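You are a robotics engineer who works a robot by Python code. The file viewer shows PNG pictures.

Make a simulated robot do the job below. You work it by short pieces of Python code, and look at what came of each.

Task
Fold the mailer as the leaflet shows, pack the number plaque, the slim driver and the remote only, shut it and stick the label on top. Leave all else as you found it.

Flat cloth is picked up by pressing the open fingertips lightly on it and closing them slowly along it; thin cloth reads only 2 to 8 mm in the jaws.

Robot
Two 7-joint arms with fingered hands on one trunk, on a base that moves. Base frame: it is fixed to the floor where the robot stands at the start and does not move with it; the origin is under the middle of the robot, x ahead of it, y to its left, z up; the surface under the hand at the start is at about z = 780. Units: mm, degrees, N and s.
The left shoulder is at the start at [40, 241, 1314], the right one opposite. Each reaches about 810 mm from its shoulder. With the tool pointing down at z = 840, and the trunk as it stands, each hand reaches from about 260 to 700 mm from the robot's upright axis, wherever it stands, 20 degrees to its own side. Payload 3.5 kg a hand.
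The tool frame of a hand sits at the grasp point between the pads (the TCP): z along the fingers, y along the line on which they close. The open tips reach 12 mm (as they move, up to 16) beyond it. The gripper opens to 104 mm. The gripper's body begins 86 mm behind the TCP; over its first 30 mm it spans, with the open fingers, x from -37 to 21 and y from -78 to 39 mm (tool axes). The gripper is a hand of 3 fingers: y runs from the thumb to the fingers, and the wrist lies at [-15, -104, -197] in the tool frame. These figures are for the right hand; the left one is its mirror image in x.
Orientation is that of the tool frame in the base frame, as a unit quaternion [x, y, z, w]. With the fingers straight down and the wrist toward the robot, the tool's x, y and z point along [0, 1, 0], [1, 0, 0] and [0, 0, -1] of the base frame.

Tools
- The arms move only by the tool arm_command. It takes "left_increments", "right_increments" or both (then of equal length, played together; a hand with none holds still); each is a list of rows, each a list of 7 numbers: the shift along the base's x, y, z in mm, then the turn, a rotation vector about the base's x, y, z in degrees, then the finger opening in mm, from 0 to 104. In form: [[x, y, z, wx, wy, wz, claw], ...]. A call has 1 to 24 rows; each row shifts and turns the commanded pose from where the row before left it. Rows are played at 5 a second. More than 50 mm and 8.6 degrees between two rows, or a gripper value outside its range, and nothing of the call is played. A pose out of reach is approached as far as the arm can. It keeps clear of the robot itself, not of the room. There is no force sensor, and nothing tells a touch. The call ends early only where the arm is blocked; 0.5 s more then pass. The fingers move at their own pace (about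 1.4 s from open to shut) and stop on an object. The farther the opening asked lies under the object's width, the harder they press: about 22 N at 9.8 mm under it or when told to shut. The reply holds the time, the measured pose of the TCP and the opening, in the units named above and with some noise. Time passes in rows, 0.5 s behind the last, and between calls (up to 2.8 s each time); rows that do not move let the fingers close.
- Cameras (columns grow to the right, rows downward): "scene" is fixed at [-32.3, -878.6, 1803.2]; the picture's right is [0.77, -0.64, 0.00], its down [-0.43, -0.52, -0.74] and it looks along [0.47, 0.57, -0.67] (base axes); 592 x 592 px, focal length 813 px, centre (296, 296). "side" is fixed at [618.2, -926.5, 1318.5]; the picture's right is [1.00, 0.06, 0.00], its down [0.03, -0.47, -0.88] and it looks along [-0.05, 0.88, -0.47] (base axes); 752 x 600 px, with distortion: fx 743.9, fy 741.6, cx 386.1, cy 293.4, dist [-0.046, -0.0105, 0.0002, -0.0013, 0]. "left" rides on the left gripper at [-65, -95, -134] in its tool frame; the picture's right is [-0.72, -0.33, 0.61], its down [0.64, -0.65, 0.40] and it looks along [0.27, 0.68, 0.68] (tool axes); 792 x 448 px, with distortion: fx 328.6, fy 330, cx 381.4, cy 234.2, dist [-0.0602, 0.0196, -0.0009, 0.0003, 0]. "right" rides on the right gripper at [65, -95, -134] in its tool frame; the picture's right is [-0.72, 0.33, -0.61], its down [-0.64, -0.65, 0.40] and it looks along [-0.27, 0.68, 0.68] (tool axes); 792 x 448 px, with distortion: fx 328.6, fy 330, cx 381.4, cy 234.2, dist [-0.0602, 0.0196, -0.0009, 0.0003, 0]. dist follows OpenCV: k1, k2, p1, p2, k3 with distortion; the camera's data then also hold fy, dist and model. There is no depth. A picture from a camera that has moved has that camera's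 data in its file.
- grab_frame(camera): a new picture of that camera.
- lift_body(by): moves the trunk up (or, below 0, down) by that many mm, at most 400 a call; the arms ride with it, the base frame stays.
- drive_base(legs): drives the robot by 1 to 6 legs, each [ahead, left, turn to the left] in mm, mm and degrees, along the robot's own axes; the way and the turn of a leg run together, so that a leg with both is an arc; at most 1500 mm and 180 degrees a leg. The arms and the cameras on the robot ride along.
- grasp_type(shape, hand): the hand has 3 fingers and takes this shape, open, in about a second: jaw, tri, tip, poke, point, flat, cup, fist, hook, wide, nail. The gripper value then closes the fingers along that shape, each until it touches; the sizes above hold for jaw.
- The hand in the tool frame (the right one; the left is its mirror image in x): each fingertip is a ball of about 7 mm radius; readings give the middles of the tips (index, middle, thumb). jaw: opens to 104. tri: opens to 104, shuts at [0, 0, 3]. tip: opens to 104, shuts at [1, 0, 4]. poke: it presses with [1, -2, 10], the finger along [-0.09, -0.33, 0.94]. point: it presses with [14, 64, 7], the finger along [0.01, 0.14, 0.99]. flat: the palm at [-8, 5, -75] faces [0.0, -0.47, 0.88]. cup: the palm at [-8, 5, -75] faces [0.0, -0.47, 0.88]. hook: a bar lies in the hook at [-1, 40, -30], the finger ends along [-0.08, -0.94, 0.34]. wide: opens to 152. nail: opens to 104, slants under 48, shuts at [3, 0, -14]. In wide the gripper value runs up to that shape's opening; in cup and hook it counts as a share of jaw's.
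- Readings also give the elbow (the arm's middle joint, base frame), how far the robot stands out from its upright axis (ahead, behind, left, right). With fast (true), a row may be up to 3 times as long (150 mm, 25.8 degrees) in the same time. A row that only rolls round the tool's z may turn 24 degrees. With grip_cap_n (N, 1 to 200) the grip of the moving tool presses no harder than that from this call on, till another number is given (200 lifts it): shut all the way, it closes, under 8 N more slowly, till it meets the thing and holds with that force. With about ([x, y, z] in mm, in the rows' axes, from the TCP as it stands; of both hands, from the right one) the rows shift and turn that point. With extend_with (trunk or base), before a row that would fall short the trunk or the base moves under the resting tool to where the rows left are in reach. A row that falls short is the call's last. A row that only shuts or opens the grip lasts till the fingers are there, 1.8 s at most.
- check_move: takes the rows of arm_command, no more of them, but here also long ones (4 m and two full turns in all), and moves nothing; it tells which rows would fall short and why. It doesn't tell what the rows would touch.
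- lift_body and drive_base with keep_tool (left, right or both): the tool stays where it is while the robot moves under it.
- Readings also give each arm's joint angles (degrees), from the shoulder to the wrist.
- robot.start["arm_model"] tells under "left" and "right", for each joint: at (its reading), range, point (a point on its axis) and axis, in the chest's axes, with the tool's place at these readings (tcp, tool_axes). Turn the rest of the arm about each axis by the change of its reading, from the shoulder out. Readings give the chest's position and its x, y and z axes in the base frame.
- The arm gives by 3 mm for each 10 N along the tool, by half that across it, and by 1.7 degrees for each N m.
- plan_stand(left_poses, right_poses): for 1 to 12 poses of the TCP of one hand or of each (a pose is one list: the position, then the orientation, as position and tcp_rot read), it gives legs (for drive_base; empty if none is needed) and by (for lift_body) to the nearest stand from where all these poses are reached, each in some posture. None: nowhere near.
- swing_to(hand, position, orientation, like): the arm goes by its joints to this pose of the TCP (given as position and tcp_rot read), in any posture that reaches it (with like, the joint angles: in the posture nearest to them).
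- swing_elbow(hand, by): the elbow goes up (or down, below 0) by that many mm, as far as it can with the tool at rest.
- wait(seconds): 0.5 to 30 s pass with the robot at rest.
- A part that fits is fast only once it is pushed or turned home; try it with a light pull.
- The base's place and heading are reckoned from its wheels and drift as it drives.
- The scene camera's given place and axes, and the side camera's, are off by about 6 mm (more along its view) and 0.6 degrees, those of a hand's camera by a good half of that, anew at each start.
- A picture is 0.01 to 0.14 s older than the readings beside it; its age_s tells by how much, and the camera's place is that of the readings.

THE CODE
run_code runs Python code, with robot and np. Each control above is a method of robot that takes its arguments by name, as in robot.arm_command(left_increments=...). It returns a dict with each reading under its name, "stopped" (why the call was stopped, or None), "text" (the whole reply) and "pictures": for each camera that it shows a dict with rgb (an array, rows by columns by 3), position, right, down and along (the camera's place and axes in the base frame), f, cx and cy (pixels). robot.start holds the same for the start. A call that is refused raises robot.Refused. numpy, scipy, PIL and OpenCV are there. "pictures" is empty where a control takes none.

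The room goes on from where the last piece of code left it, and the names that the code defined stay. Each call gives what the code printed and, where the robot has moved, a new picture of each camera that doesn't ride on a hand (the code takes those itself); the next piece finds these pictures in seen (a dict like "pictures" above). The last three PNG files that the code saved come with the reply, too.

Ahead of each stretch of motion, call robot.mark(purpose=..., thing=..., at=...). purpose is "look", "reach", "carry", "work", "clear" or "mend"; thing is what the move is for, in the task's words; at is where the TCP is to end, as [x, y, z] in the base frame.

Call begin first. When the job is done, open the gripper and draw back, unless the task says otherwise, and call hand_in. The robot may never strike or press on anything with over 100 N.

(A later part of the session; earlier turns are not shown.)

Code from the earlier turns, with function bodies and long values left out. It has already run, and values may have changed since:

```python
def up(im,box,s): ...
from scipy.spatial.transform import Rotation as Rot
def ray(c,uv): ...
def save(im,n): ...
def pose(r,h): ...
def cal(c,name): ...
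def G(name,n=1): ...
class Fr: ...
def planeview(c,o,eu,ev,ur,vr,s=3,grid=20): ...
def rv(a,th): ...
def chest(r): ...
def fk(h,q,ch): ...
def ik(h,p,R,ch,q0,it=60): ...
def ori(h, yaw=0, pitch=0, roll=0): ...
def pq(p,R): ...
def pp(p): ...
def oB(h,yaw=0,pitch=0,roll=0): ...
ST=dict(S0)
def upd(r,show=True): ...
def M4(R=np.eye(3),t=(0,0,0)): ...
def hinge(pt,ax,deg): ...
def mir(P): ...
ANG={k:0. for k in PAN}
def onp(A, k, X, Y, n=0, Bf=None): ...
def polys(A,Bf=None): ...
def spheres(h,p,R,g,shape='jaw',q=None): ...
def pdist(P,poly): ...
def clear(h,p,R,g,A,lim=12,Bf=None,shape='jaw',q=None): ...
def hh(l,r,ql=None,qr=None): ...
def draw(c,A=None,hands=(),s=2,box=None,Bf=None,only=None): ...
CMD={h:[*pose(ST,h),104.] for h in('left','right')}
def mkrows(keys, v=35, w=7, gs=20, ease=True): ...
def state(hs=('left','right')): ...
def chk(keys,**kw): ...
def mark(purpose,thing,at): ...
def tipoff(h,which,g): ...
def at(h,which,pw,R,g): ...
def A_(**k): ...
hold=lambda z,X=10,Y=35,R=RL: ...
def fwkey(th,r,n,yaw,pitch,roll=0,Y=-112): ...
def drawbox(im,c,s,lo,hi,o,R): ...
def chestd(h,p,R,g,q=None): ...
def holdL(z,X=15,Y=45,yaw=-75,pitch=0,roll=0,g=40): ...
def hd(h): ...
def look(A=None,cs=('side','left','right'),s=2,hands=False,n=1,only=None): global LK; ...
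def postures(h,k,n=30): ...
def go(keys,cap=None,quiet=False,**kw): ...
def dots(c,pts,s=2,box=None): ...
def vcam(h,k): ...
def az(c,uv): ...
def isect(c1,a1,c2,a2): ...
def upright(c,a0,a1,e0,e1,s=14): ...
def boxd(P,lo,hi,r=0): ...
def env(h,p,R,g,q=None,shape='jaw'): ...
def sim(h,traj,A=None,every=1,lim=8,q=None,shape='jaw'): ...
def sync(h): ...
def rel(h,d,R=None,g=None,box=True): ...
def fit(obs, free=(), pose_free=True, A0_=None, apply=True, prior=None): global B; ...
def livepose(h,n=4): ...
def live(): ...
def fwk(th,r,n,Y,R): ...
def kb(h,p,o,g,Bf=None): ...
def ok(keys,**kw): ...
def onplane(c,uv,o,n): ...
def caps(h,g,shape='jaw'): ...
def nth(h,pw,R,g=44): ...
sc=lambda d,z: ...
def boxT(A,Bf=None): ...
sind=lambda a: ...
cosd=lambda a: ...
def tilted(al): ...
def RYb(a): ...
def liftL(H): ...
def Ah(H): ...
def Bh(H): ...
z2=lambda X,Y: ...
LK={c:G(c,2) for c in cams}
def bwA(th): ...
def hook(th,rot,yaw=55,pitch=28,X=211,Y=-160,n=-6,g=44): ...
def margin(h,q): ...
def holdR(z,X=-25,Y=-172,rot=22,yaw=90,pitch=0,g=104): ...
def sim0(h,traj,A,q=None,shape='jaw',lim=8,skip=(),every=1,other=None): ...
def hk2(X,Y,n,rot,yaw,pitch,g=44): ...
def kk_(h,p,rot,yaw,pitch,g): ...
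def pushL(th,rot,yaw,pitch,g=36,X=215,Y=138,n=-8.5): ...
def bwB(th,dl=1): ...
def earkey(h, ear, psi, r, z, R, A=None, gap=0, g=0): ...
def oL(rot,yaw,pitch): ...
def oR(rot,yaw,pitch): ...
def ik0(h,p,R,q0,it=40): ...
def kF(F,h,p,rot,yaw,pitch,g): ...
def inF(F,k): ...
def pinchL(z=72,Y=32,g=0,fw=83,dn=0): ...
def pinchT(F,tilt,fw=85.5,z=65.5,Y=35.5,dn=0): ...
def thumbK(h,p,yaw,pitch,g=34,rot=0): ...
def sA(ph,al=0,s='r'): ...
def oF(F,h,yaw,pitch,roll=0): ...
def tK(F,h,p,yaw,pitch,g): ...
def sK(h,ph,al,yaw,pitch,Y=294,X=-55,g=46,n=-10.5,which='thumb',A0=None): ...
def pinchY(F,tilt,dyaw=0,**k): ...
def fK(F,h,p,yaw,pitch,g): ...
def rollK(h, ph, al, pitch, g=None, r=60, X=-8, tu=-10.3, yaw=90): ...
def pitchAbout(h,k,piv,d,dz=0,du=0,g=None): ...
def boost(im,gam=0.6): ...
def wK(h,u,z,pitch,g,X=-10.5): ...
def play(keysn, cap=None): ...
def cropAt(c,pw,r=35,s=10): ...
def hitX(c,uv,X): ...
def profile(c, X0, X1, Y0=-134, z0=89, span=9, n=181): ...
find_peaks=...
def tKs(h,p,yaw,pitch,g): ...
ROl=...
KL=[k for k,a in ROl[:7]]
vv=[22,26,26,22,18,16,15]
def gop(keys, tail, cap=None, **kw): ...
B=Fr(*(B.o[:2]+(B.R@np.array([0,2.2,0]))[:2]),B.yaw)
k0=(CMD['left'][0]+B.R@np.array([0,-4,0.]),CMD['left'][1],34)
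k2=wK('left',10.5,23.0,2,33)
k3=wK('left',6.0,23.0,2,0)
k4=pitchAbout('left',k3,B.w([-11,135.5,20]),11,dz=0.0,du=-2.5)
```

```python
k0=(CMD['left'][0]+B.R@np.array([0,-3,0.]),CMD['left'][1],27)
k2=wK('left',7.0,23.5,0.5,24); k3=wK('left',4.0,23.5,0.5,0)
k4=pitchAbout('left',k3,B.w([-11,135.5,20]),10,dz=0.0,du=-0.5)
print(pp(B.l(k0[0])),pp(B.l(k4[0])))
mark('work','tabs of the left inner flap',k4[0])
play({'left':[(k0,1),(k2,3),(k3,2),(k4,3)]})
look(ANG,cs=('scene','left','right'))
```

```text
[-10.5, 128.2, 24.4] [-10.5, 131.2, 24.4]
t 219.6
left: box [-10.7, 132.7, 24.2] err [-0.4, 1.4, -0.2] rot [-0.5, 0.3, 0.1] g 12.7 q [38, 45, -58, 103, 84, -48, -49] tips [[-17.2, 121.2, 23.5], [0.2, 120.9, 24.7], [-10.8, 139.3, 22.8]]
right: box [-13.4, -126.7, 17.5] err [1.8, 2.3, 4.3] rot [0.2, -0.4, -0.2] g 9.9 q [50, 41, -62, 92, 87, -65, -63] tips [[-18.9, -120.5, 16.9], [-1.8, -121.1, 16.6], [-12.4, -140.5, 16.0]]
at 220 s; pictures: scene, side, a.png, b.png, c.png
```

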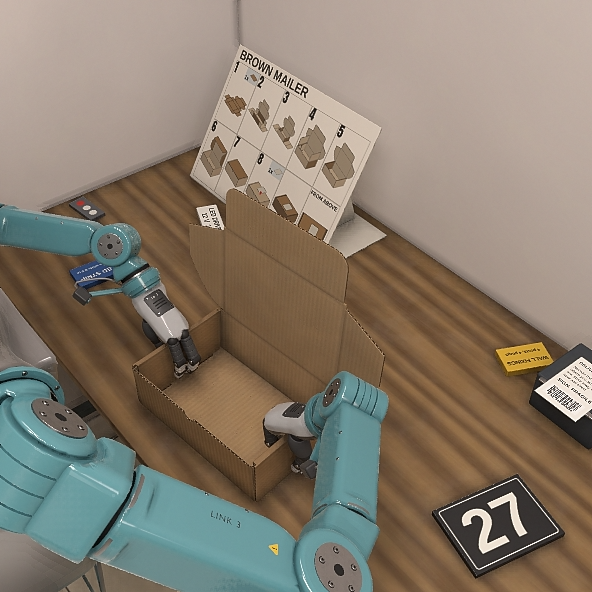

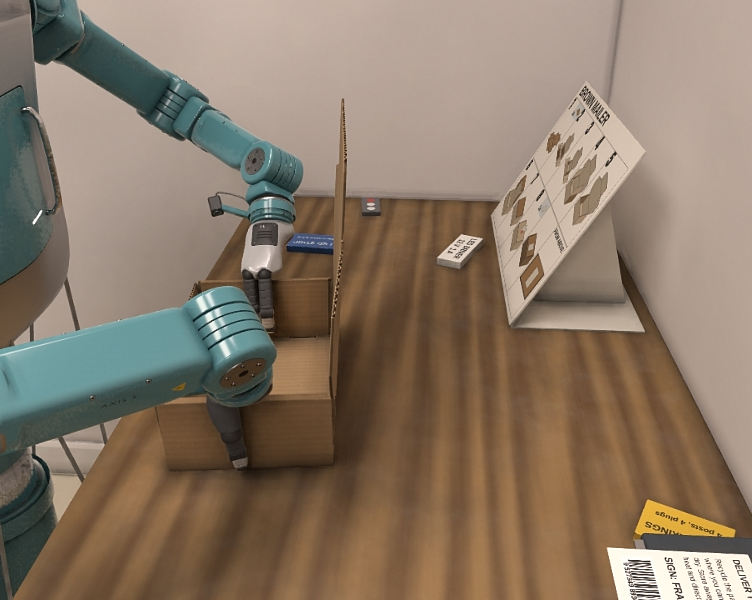

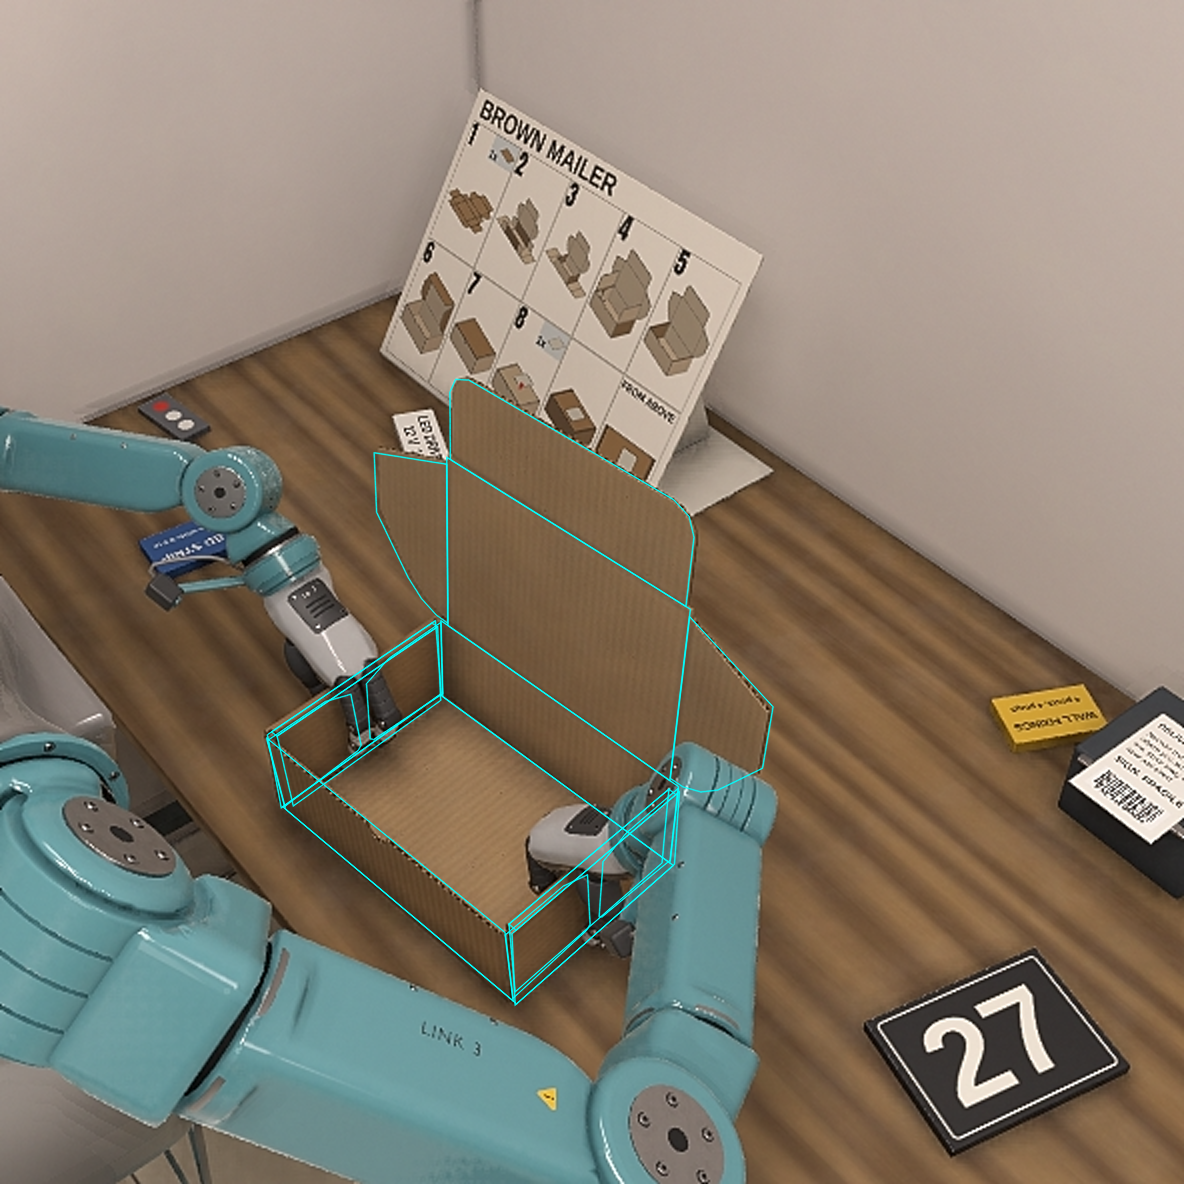

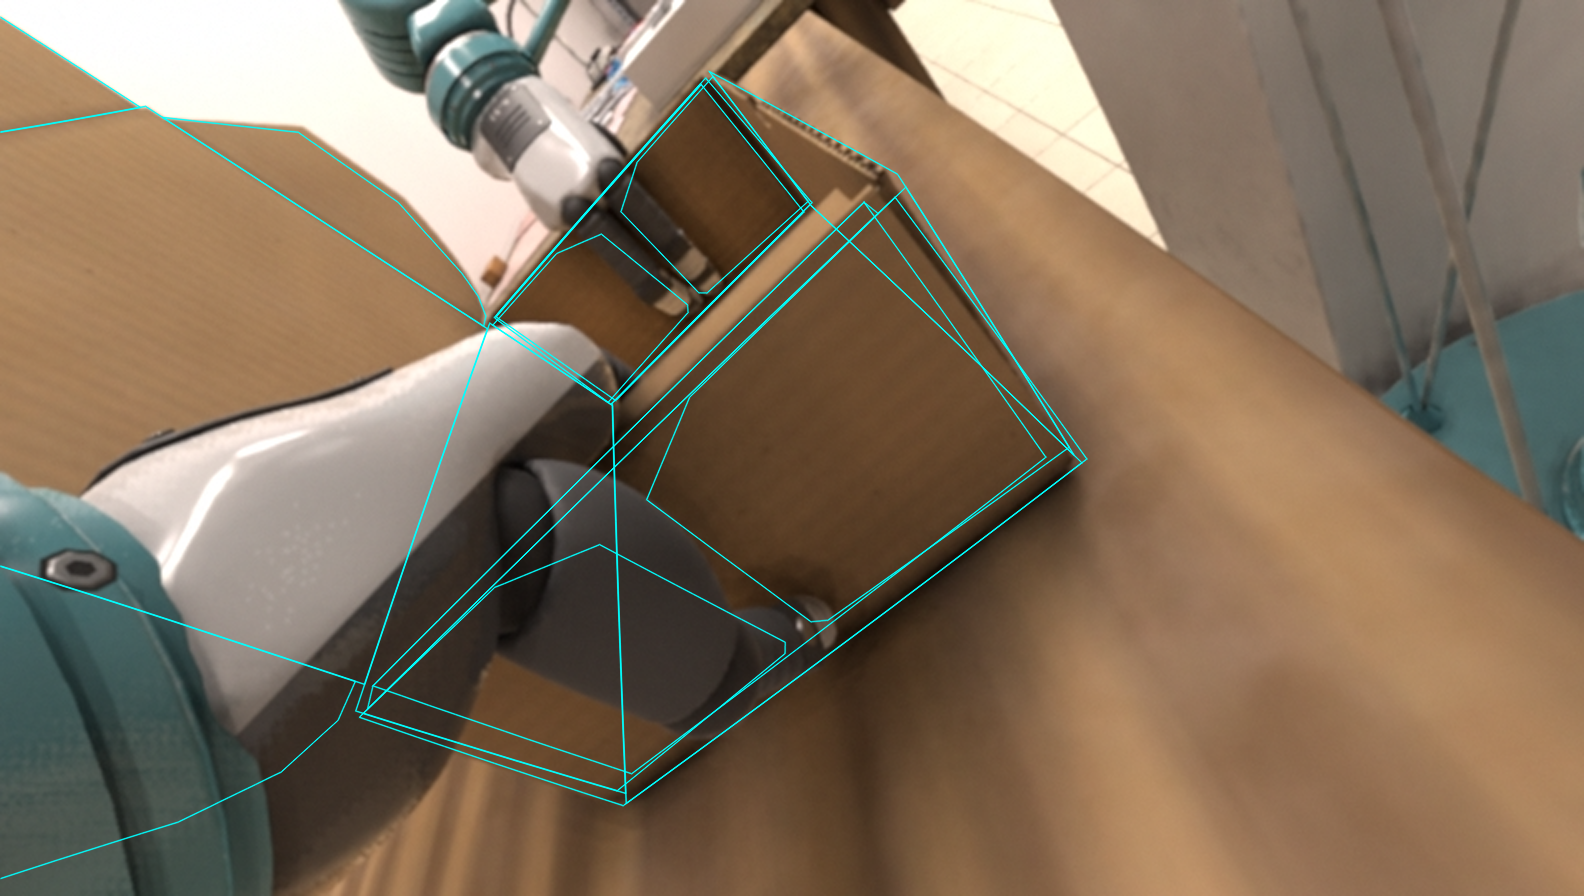

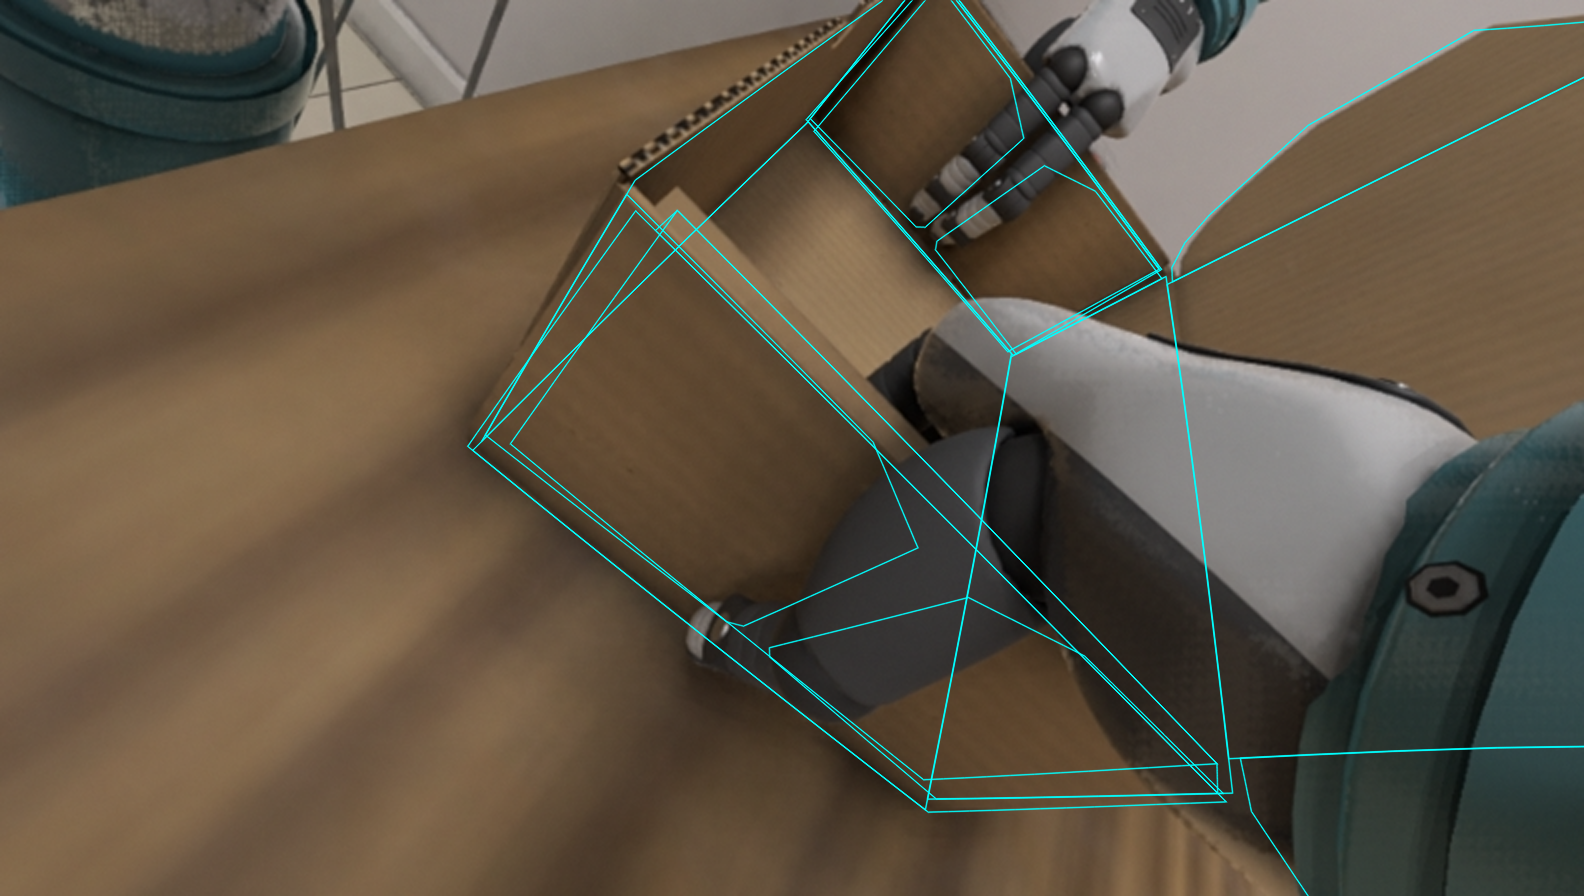

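```python
print(robot.start['chest position'],robot.start['chest axes'],robot.start['stands out'],robot.start['trunk travel left (down, up)'])
def P7(p,R): return [float(x) for x in np.r_[np.round(p,1),np.round(Rot.from_matrix(R).as_quat(),4)]]
plq=(np.array([596.7,-577.5,791]),ori('right',74.7,0,0)); 
drv=(np.array([679,241,791.]),ori('left',-23,0,0)); rem=(np.array([508,435,791.]),ori('left',5,0,8)); lab=(np.array([787,-522,856.]),ori('right',0,60,0))
for nm,l,r in [('plq',None,[plq]),('drv',[drv],None),('rem',[rem],None),('lab',None,[lab]),('all',[drv,rem],[plq,lab])]:
    kw={}
    if l: kw['left_poses']=[P7(*k) for k in l]
    if r: kw['right_poses']=[P7(*k) for k in r]
    print(nm,robot.plan_stand(**kw)['text'])
```

```text
[20.0, -1.8, 1315.1] [[0.9984, 0.0, -0.0569], [0.0, 1.0, 0.0], [0.0569, 0.0, 0.9984]] [547.0, 240.0, 300.0, 603.0] [-409.0, 345.0]
plq legs: []
by: -300.0
drv legs: [[75.0, 75.0, 0.0]]
by: -100.0
rem legs: []
by: -200.0
lab legs: []
by: -200.0
all legs: []
by: -300.0
at 220 s; pictures: scene, side
```

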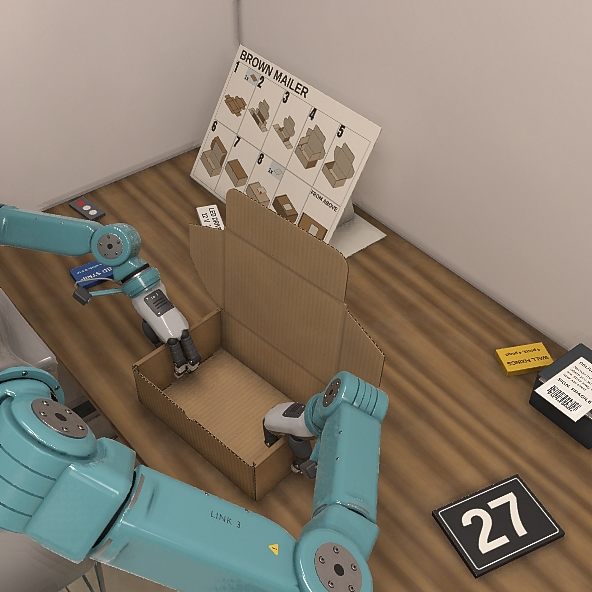

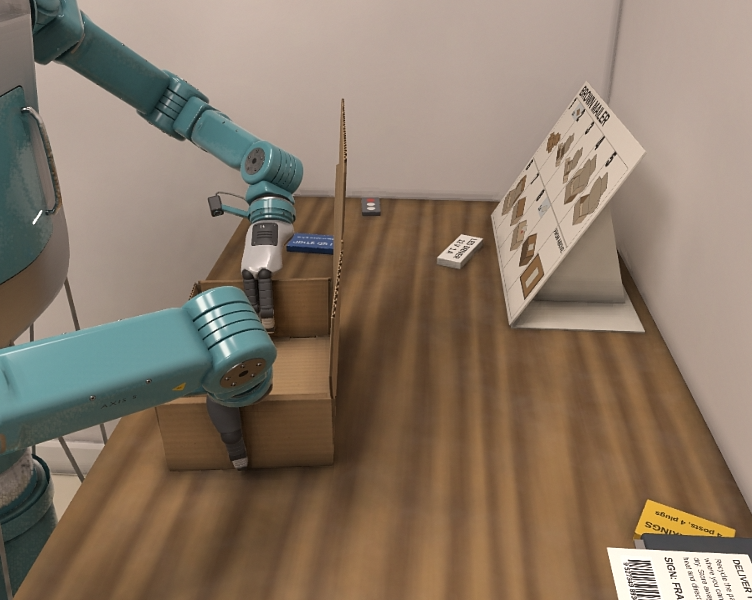

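```python
import contextlib
@contextlib.contextmanager
def stand(dx=0,dz=0,dy=0):
    old=(ST['chest position'],ST['chest axes']); c,Rc=chest(ST)
    ST['chest position']=(c+[dx-0.22*dz,dy,dz]).tolist(); ST['chest axes']=(rv(np.array([0,1.,0]),np.radians(-0.0365*dz))@Rc).T.tolist()
    try: yield
    finally: ST['chest position'],ST['chest axes']=old
def via(h,k,q,k0,n=12):
    # follow a straight path from k0 to k with the min-norm model
    dR=Rot.from_matrix(k[1]@k0[1].T).as_rotvec()
    for t in np.linspace(0,1,n+1)[1:]: q,e=ik0(h,k0[0]+(k[0]-k0[0])*t,Rot.from_rotvec(dR*t).as_matrix()@k0[1],q)
    return q,e
def chain(h,ks,names,q=None,k0=None):
    q=np.array(ST[h+'_joint angles'],float) if q is None else q; k0=k0 or CMD[h]
    for k,nm in zip(ks,names):
        q,e=via(h,k,q,k0); k0=k; pts=fk(h,q,chest(ST))[2]
        print(' ',h[0],nm,np.round(q).astype(int).tolist(),'err',round(e),'reach',round(np.linalg.norm(pts[5]-pts[1])),'elb',np.round(pts[3]).astype(int).tolist(),env(h,k[0],k[1],30,q=q))
    return q
for dx,dz,bx in[(60,0,595),(50,-60,595),(70,-50,605)]:
    F=Fr(bx,-175,3); print(dx,dz,bx)
    with stand(dx,dz):
        chain('right',[(F.w([-10,-130,22]),oF(F,'right',90,0)),plq,(F.w([3,-55,14]),oF(F,'right',90,0)),(F.w([92,-143,205]),oF(F,'right',100,30,15)),(F.w([62,-85,205]),oF(F,'right',8,30)),(F.w([105,-60,320]),oF(F,'right',0,0)),(F.w([70,-60,290]),oF(F,'right',0,55)),(F.w([-47,-50,142]),oF(F,'right',0,24)),(F.w([-70,-50,80]),oF(F,'right',0,30)),lab,(F.w([-45,-15,110]),oF(F,'right',0,60))],['wall','plaque','in','dust0','dust1','tuck0','tuck1','insert','shut','label','lay'])
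        chain('left',[(F.w([-10,130,22]),oF(F,'left',-90,0)),drv,(F.w([0,60,14]),oF(F,'left',-90,0)),rem,(F.w([92,143,205]),oF(F,'left',-100,30,-15)),(F.w([62,85,205]),oF(F,'left',-8,30))],['wall','driver','in','remote','dust0','dust1'])
```

```text
60 0 595
  r wall [60, 25, -60, 59, 92, -70, -75] err 0 reach 533 elb [358, -513, 1051] {}
  r plaque [64, 37, -50, 21, 101, -79, -105] err 0 reach 581 elb [347, -568, 1086] {}
  r in [62, 14, -62, 50, 89, -66, -72] err 0 reach 549 elb [376, -455, 1051] {}
  r dust0 [82, 14, -45, 16, 110, -96, -88] err 62 reach 582 elb [417, -457, 1156] {}
  r dust1 [46, 25, -46, 109, 2, -65, 46] err 0 reach 384 elb [317, -513, 1004] {}
  r tuck0 [81, 4, -41, 70, 27, -96, 34] err 0 reach 509 elb [420, -406, 1150] {}
  r tuck1 [49, 21, -56, 111, -32, -66, 66] err 0 reach 375 elb [329, -494, 1006] {}
  r insert [37, 22, -59, 122, -15, -85, 60] err 0 reach 333 elb [280, -498, 968] {}
  r shut [28, 25, -65, 117, -32, -75, 71] err 0 reach 353 elb [236, -512, 950] {}
  r label [55, 27, -74, 31, -101, -41, 172] err 15 reach 575 elb [336, -520, 1028] {'disp': (8, 'middle')}
  r lay [23, 18, -68, 100, -77, -65, 94] err 0 reach 419 elb [215, -473, 930] {'chest': (20, 'forearm')}
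  l wall [57, 27, -60, 68, 87, -65, -63] err 0 reach 512 elb [344, 191, 1042] {}
  l driver [58, 39, -49, 41, 84, -45, -40] err 0 reach 563 elb [325, 247, 1068] {'leaf': (30, 'middle')}
  l in [60, 16, -63, 58, 84, -62, -61] err 0 reach 534 elb [366, 133, 1042] {}
  l remote [26, 76, -48, 75, 68, -24, 9] err 0 reach 495 elb [169, 362, 1130] {'lwall': (29, 'wrist')}
  l dust0 [82, 13, -45, 16, 112, -95, -85] err 40 reach 582 elb [414, 124, 1151] {}
  l dust1 [46, 20, -49, 109, -6, -73, 51] err 0 reach 383 elb [319, 159, 998] {}
50 -60 595
  r wall [65, 30, -58, 70, 92, -74, -66] err 0 reach 509 elb [362, -534, 1009] {}
  r plaque [63, 47, -49, 45, 102, -80, -89] err 0 reach 558 elb [316, -614, 1037] {}
  r in [67, 19, -61, 63, 88, -71, -62] err 0 reach 525 elb [383, -480, 1007] {}
  r dust0 [90, 14, -44, 16, 111, -100, -83] err 55 reach 582 elb [424, -458, 1122] {}
  r dust1 [60, 29, -51, 113, 10, -73, 50] err 0 reach 369 elb [353, -531, 991] {}
  r tuck0 [94, 5, -46, 65, 37, -98, 36] err 0 reach 520 elb [429, -411, 1144] {}
  r tuck1 [65, 25, -62, 116, -20, -76, 67] err 0 reach 358 elb [370, -510, 1003] {}
  r insert [54, 25, -64, 128, -4, -97, 65] err 0 reach 308 elb [335, -508, 955] {}
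  r shut [45, 28, -74, 126, -22, -88, 73] err 0 reach 314 elb [295, -525, 928] {}
  r label [53, 39, -62, 56, -90, -32, 154] err 0 reach 539 elb [311, -575, 979] {'disp': (8, 'middle')}
  r lay [29, 19, -69, 112, -68, -69, 82] err 0 reach 374 elb [234, -482, 877] {'chest': (31, 'forearm')}
  l wall [62, 31, -58, 78, 87, -70, -54] err 0 reach 487 elb [351, 208, 1000] {}
  l driver [61, 46, -49, 56, 79, -51, -28] err 0 reach 539 elb [312, 277, 1026] {'leaf': (30, 'middle')}
  l in [65, 20, -61, 69, 83, -67, -52] err 0 reach 510 elb [374, 153, 998] {}
  l remote [31, 85, -49, 84, 71, -27, 12] err 0 reach 469 elb [158, 373, 1114] {'lwall': (29, 'wrist')}
  l dust0 [89, 13, -44, 16, 112, -98, -80] err 33 reach 582 elb [422, 124, 1118] {}
  l dust1 [62, 24, -55, 113, 4, -81, 56] err 0 reach 368 elb [360, 177, 989] {}
70 -50 605
  r wall [63, 31, -59, 72, 91, -73, -65] err 0 reach 504 elb [375, -538, 1014] {}
  r plaque [58, 51, -48, 52, 103, -78, -88] err 0 reach 546 elb [314, -628, 1041] {}
  r in [65, 20, -62, 65, 87, -70, -62] err 0 reach 521 elb [396, -484, 1011] {}
  r dust0 [88, 14, -45, 16, 111, -101, -83] err 50 reach 582 elb [441, -458, 1127] {}
  r dust1 [57, 28, -50, 114, 8, -73, 50] err 0 reach 363 elb [363, -531, 990] {}
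  r tuck0 [91, 5, -45, 69, 35, -100, 37] err 0 reach 510 elb [446, -414, 1139] {}
  r tuck1 [62, 25, -62, 117, -23, -76, 67] err 0 reach 353 elb [381, -509, 1001] {}
  r insert [50, 24, -64, 128, -7, -96, 64] err 0 reach 304 elb [342, -507, 954] {}
  r shut [41, 28, -73, 126, -25, -87, 73] err 0 reach 314 elb [301, -525, 929] {}
  r label [50, 41, -61, 61, -88, -34, 152] err 0 reach 530 elb [315, -584, 984] {'disp': (8, 'middle')}
  r lay [27, 20, -69, 111, -71, -69, 84] err 0 reach 377 elb [244, -482, 884] {'chest': (24, 'forearm')}
  l wall [61, 32, -58, 79, 86, -69, -54] err 0 reach 483 elb [363, 212, 1005] {}
  l driver [56, 49, -48, 62, 79, -49, -25] err 0 reach 527 elb [312, 289, 1031] {'leaf': (30, 'middle')}
  l in [63, 21, -62, 71, 82, -66, -51] err 0 reach 506 elb [387, 157, 1002] {}
  l remote [27, 88, -50, 86, 69, -23, 17] err 0 reach 462 elb [169, 375, 1134] {'lwall': (29, 'wrist')}
  l dust0 [88, 13, -45, 16, 112, -99, -81] err 28 reach 582 elb [439, 124, 1123] {}
  l dust1 [58, 24, -54, 115, 2, -81, 55] err 0 reach 362 elb [370, 177, 988] {}
at 220 s; pictures: none, as the robot has not moved
```

```python
c=LK['side']
for uv in[(50,130),(62,200),(69,255),(64,287),(45,315),(0,348)]:
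    d=ray(c,uv); o=np.array(c['position']); print(uv,[pp(o+d*(y-o[1])/d[1]) for y in(-167,-280)])
for dx,dz,bx in[(75,0,605),(60,-50,595)]:
    F=Fr(bx,-175,2); print(dx,dz,bx)
    with stand(dx,dz):
        chain('right',[(F.w([-10,-130,22]),oF(F,'right',90,0)),plq,(F.w([3,-55,14]),oF(F,'right',90,0)),(F.w([92,-143,205]),oF(F,'right',100,25,-15)),(F.w([62,-85,205]),oF(F,'right',8,30)),(F.w([105,-60,320]),oF(F,'right',0,0)),(F.w([70,-60,290]),oF(F,'right',0,55)),(F.w([-47,-50,142]),oF(F,'right',0,24)),(F.w([-70,-50,80]),oF(F,'right',0,30)),(lab[0],ori('right',0,55)),(F.w([-45,-15,110]),oF(F,'right',0,55))],['wall','plaque','in','dust0','dust1','tuck0','tuck1','insert','shut','label','lay'])
        chain('left',[(F.w([-10,130,22]),oF(F,'left',-90,0)),drv,(F.w([0,60,14]),oF(F,'left',-90,0)),rem,(F.w([92,143,205]),oF(F,'left',-100,25,15)),(F.w([62,85,205]),oF(F,'left',-8,30))],['wall','driver','in','remote','dust0','dust1'])
save(up(LK['right']['rgb'],(0,0,500,250),3),'a.png')
```

```text
(50, 130) [[210.7, -167.0, 1102.9], [271.4, -280.0, 1135.0]]
(62, 200) [[208.2, -167.0, 1022.1], [269.3, -280.0, 1066.2]]
(69, 255) [[202.9, -167.0, 953.3], [264.7, -280.0, 1007.6]]
(64, 287) [[188.1, -167.0, 910.4], [252.1, -280.0, 971.1]]
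(45, 315) [[155.5, -167.0, 870.4], [224.4, -280.0, 937.0]]
(0, 348) [[84.3, -167.0, 819.1], [163.7, -280.0, 893.4]]
75 0 605
  r wall [59, 27, -60, 63, 91, -68, -72] err 0 reach 524 elb [367, -522, 1049] {}
  r plaque [57, 43, -50, 37, 103, -76, -98] err 0 reach 569 elb [332, -597, 1076] {}
  r in [61, 16, -63, 54, 88, -65, -69] err 0 reach 542 elb [387, -464, 1048] {}
  r dust0 [84, 12, -46, 11, 109, -94, -115] err 8 reach 583 elb [434, -451, 1164] {}
  r dust1 [39, 18, -38, 111, -1, -67, 37] err 0 reach 378 elb [313, -485, 976] {}
  r tuck0 [77, -1, -32, 72, 17, -100, 30] err 0 reach 503 elb [430, -387, 1130] {}
  r tuck1 [42, 16, -48, 113, -35, -63, 58] err 0 reach 370 elb [322, -470, 978] {}
  r insert [28, 17, -51, 122, -20, -84, 51] err 0 reach 330 elb [263, -471, 942] {}
  r shut [19, 21, -57, 117, -36, -71, 63] err 0 reach 351 elb [214, -490, 930] {'chest': (22, 'forearm')}
  r label [44, 32, -48, 48, -111, -26, 164] err 0 reach 554 elb [315, -547, 1008] {'disp': (6, 'middle')}
  r lay [3, 4, -43, 104, -84, -42, 80] err 0 reach 405 elb [138, -408, 908] {'chest': (-44, 'forearm'), 'stub': (-7, 'elbow')}
  l wall [57, 27, -60, 69, 87, -65, -64] err 0 reach 511 elb [359, 192, 1042] {}
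  l driver [54, 43, -50, 50, 83, -44, -35] err 0 reach 551 elb [321, 265, 1065] {'leaf': (30, 'middle')}
  l in [60, 16, -63, 59, 84, -62, -61] err 0 reach 533 elb [380, 135, 1041] {}
  l remote [23, 79, -48, 78, 66, -21, 13] err 0 reach 487 elb [175, 366, 1141] {'lwall': (29, 'wrist')}
  l dust0 [77, 19, -46, 33, 112, -86, -103] err 0 reach 573 elb [417, 154, 1128] {}
  l dust1 [39, 14, -40, 110, -8, -71, 40] err 0 reach 379 elb [314, 132, 972] {}
60 -50 595
  r wall [63, 31, -59, 73, 91, -72, -64] err 0 reach 501 elb [362, -542, 1013] {}
  r plaque [61, 49, -49, 47, 102, -79, -89] err 0 reach 554 elb [316, -618, 1042] {}
  r in [65, 20, -62, 66, 87, -69, -60] err 0 reach 518 elb [385, -487, 1010] {}
  r dust0 [90, 14, -45, 15, 109, -97, -109] err 0 reach 583 elb [431, -458, 1132] {}
  r dust1 [51, 23, -43, 115, 5, -75, 43] err 0 reach 361 elb [342, -508, 964] {}
  r tuck0 [88, 2, -37, 70, 26, -103, 33] err 0 reach 509 elb [435, -398, 1125] {}
  r tuck1 [56, 21, -55, 117, -26, -74, 60] err 0 reach 352 elb [359, -491, 975] {}
  r insert [43, 20, -57, 128, -12, -96, 56] err 0 reach 305 elb [311, -487, 928] {}
  r shut [34, 25, -66, 126, -29, -85, 66] err 0 reach 316 elb [265, -510, 907] {'chest': (40, 'forearm')}
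  r label [44, 36, -42, 61, -93, -19, 143] err 0 reach 529 elb [299, -568, 964] {'disp': (6, 'middle')}
  r lay [18, 14, -58, 114, -68, -61, 73] err 0 reach 366 elb [197, -456, 868] {'chest': (2, 'forearm')}
  l wall [61, 31, -59, 78, 87, -69, -56] err 0 reach 487 elb [355, 209, 1006] {}
  l driver [58, 47, -49, 58, 79, -50, -28] err 0 reach 536 elb [313, 281, 1032] {'leaf': (30, 'middle')}
  l in [64, 20, -62, 70, 83, -67, -53] err 0 reach 508 elb [379, 155, 1003] {}
  l remote [29, 86, -49, 85, 70, -25, 14] err 0 reach 468 elb [164, 373, 1125] {'lwall': (29, 'wrist')}
  l dust0 [80, 23, -45, 43, 112, -87, -94] err 0 reach 561 elb [409, 172, 1087] {}
  l dust1 [52, 19, -46, 114, -1, -80, 46] err 0 reach 363 elb [346, 155, 962] {}
at 220 s; pictures: a.png
```

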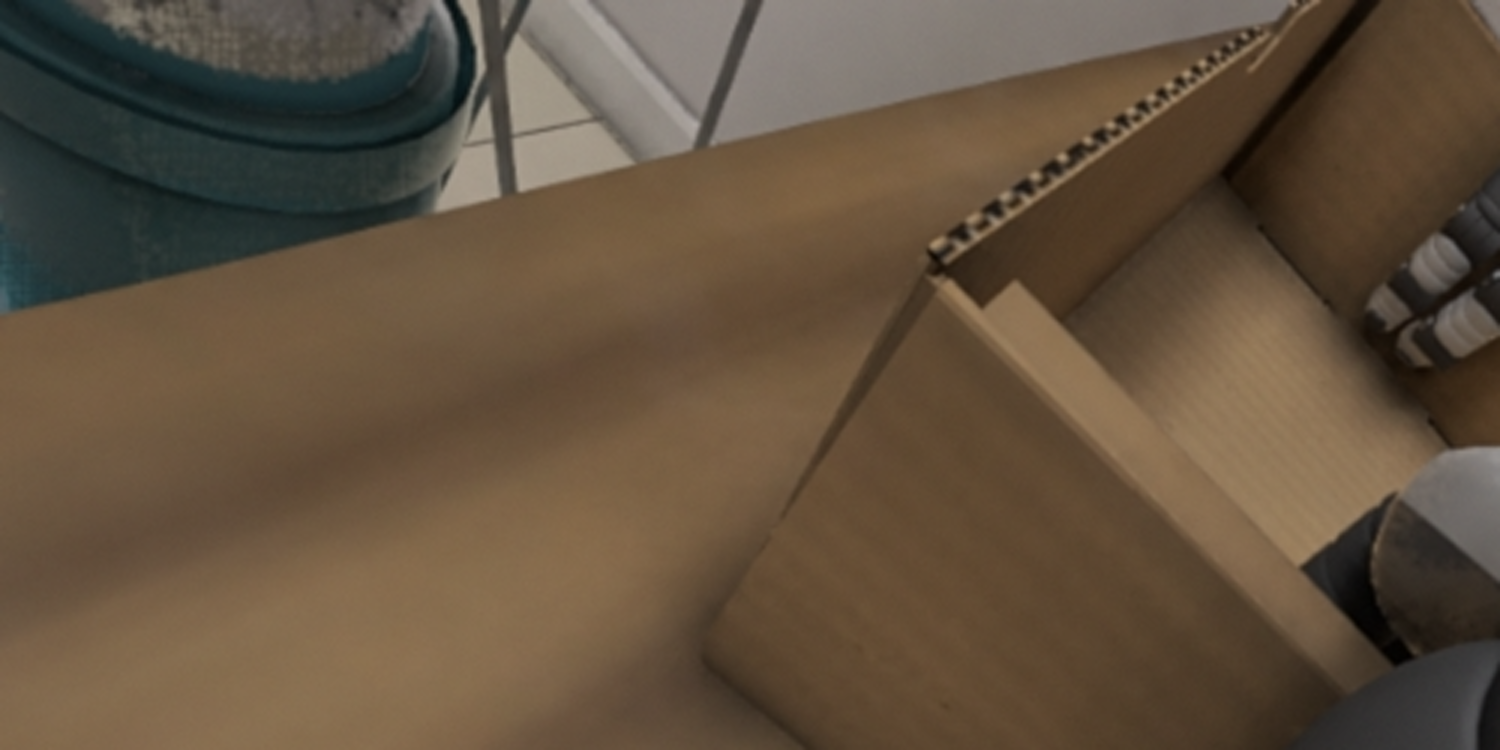

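```python
Bn=Fr(585,-172,0.0)
Ls=pitchAbout('left',CMD['left'],B.w([-11,130.5,22]),-8,dz=-4.0); Rs=tuple(CMD['right'])
def dzk(k,dz): return (k[0]+[0,0,dz],k[1],k[2])
Lu=dzk(Ls,3.5); Ru=dzk(Rs,4.8)
Bm=Fr(*(B.o[:2]*.85+Bn.o[:2]*.15),B.yaw*.85); Bm2=Fr(*(B.o[:2]*.1+Bn.o[:2]*.9),B.yaw*.1)
keys={'left':[dzk(Lu,6),dzk(inF(Bm,Lu),12),dzk(inF(Bm2,Lu),11),dzk(inF(Bn,Lu),-1.5)],'right':[dzk(Ru,6),dzk(inF(Bm,Ru),12),dzk(inF(Bm2,Ru),11),dzk(inF(Bn,Ru),-1.5)]}
mark('work','tabs of the left inner flap',Ls[0])
play({'left':[(Ls,3)]})
cs1=G('left',3); cs2=G('right',3)
t,o,el=profile(cs1,-76,-66,Y0=134,span=12,n=241); g=o.mean((0,2)); dg=np.gradient(g)
print(round(el,1),'rise',[(round(t[i],1),round(float(dg[i]),1)) for i in find_peaks(dg,height=.5)[0]],'fall',[(round(t[i],1),round(float(dg[i]),1)) for i in find_peaks(-dg,height=.5)[0]])
save(boost(up(cs2['rgb'],(380,0,600,200),6)),'a.png')
print(ok(keys,v=[8,16,24,12],w=3))
```

```text
t 220.7
left: box [-11.0, 132.7, 22.4] err [-0.7, 1.8, 1.9] rot [-0.8, 0.6, 0.5] g 12.0 q [42, 43, -61, 104, 75, -54, -38] tips [[-17.4, 122.4, 20.5], [0.1, 121.7, 20.9], [-12.6, 141.1, 20.8]]
right: box [-13.3, -126.5, 17.5] err [1.8, 2.5, 4.3] rot [0.2, -0.4, -0.2] g 9.9 q [50, 41, -62, 92, 87, -65, -63] tips [[-18.9, -120.3, 16.9], [-1.8, -120.9, 16.6], [-12.4, -140.3, 16.0]]
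33.3 rise [(np.float64(0.8), 7.1), (np.float64(7.3), 0.6)] fall [(np.float64(6.4), -5.4), (np.float64(8.2), -0.5)]
True
at 221 s; pictures: scene, side, a.png
```

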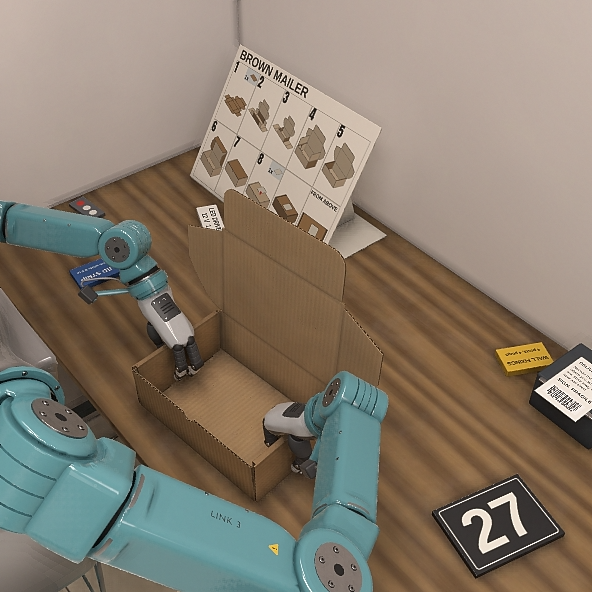

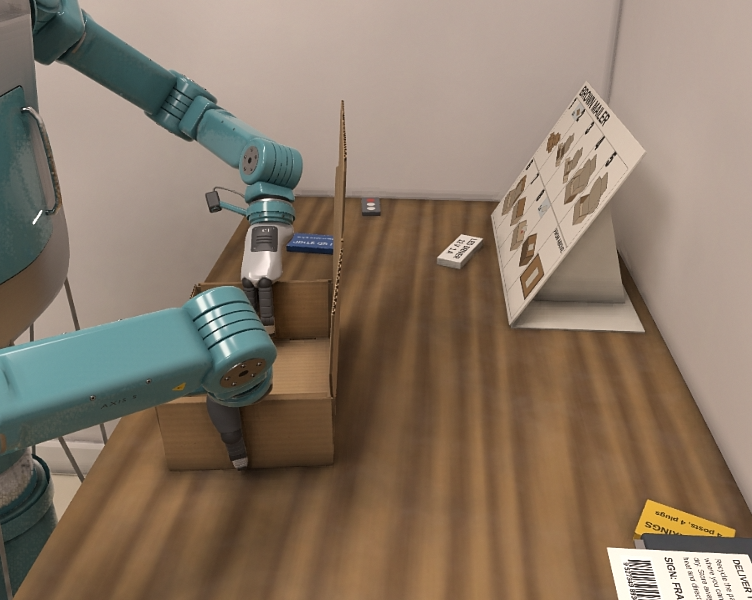

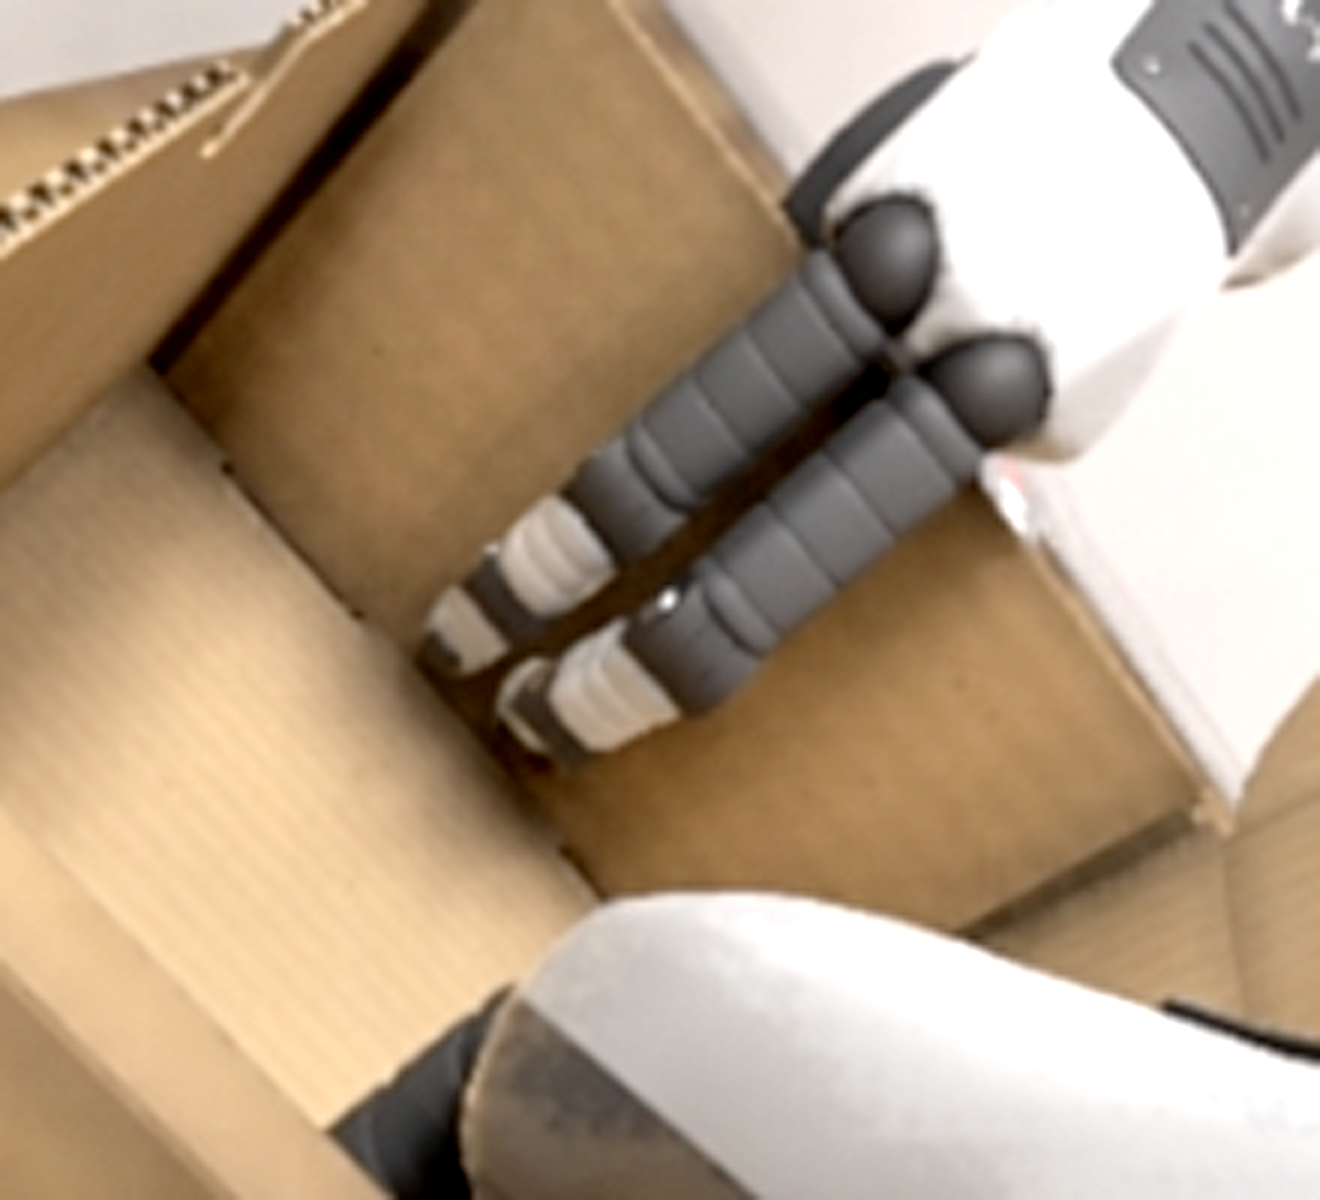

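```python
mark('carry','folded mailer tray',keys['right'][-1][0])
go(keys,v=[8,16,24,12],w=3)
B=Bn
def gk(k,g): return (k[0],k[1],g)
kl=tuple(CMD['left']); kr=tuple(CMD['right'])
up_={'left':[gk(dzk(kl,2),26),gk(dzk(kl,50),34),(B.w([-10,136,128]),oB('left',-88,3),44)],'right':[gk(dzk(kr,2),26),gk(dzk(kr,54),34),(B.w([-10,-136,128]),oB('right',88,1),44)]}
if ok(up_,v=[10,24,30],w=4):
    mark('clear','folded mailer tray',up_['right'][-1][0])
    go(up_,v=[10,24,30],w=4,gs=14)
look(ANG,cs=('scene','side','right'))
```

```text
t 223.6 12 rows
left: box [167.6, 128.6, 22.4] err [0.0, -0.4, -0.1] rot [-0.9, 0.6, -0.0] g 10.8 q [66, 14, -56, 33, 94, -72, -87] tips [[159.8, 119.3, 20.6], [175.7, 116.0, 21.1], [167.2, 137.1, 20.8]]
right: box [129.7, -126.5, 18.0] err [0.4, 1.4, 1.5] rot [0.1, 0.1, 0.2] g 9.8 q [65, 16, -59, 41, 90, -71, -80] tips [[125.1, -120.0, 15.9], [141.8, -122.3, 17.0], [129.7, -138.6, 16.2]]
t 225.5 7 rows
left: box [-10.7, 136.1, 129.9] err [-0.7, 0.1, 1.9] rot [-0.6, 0.7, 0.4] g 41.7 q [70, 24, -57, 58, 95, -76, -66] tips [[-15.6, 106.4, 128.6], [1.5, 106.7, 128.1], [-12.4, 166.5, 125.6]]
right: box [-11.4, -137.6, 131.0] err [-1.4, -1.6, 3.0] rot [-0.2, 0.0, 0.1] g 42.6 q [70, 26, -56, 60, 93, -77, -64] tips [[-16.5, -108.4, 127.2], [0.3, -109.0, 127.3], [-12.8, -166.8, 126.6]]
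at 225 s; pictures: scene, side, a.png, b.png, c.png
```

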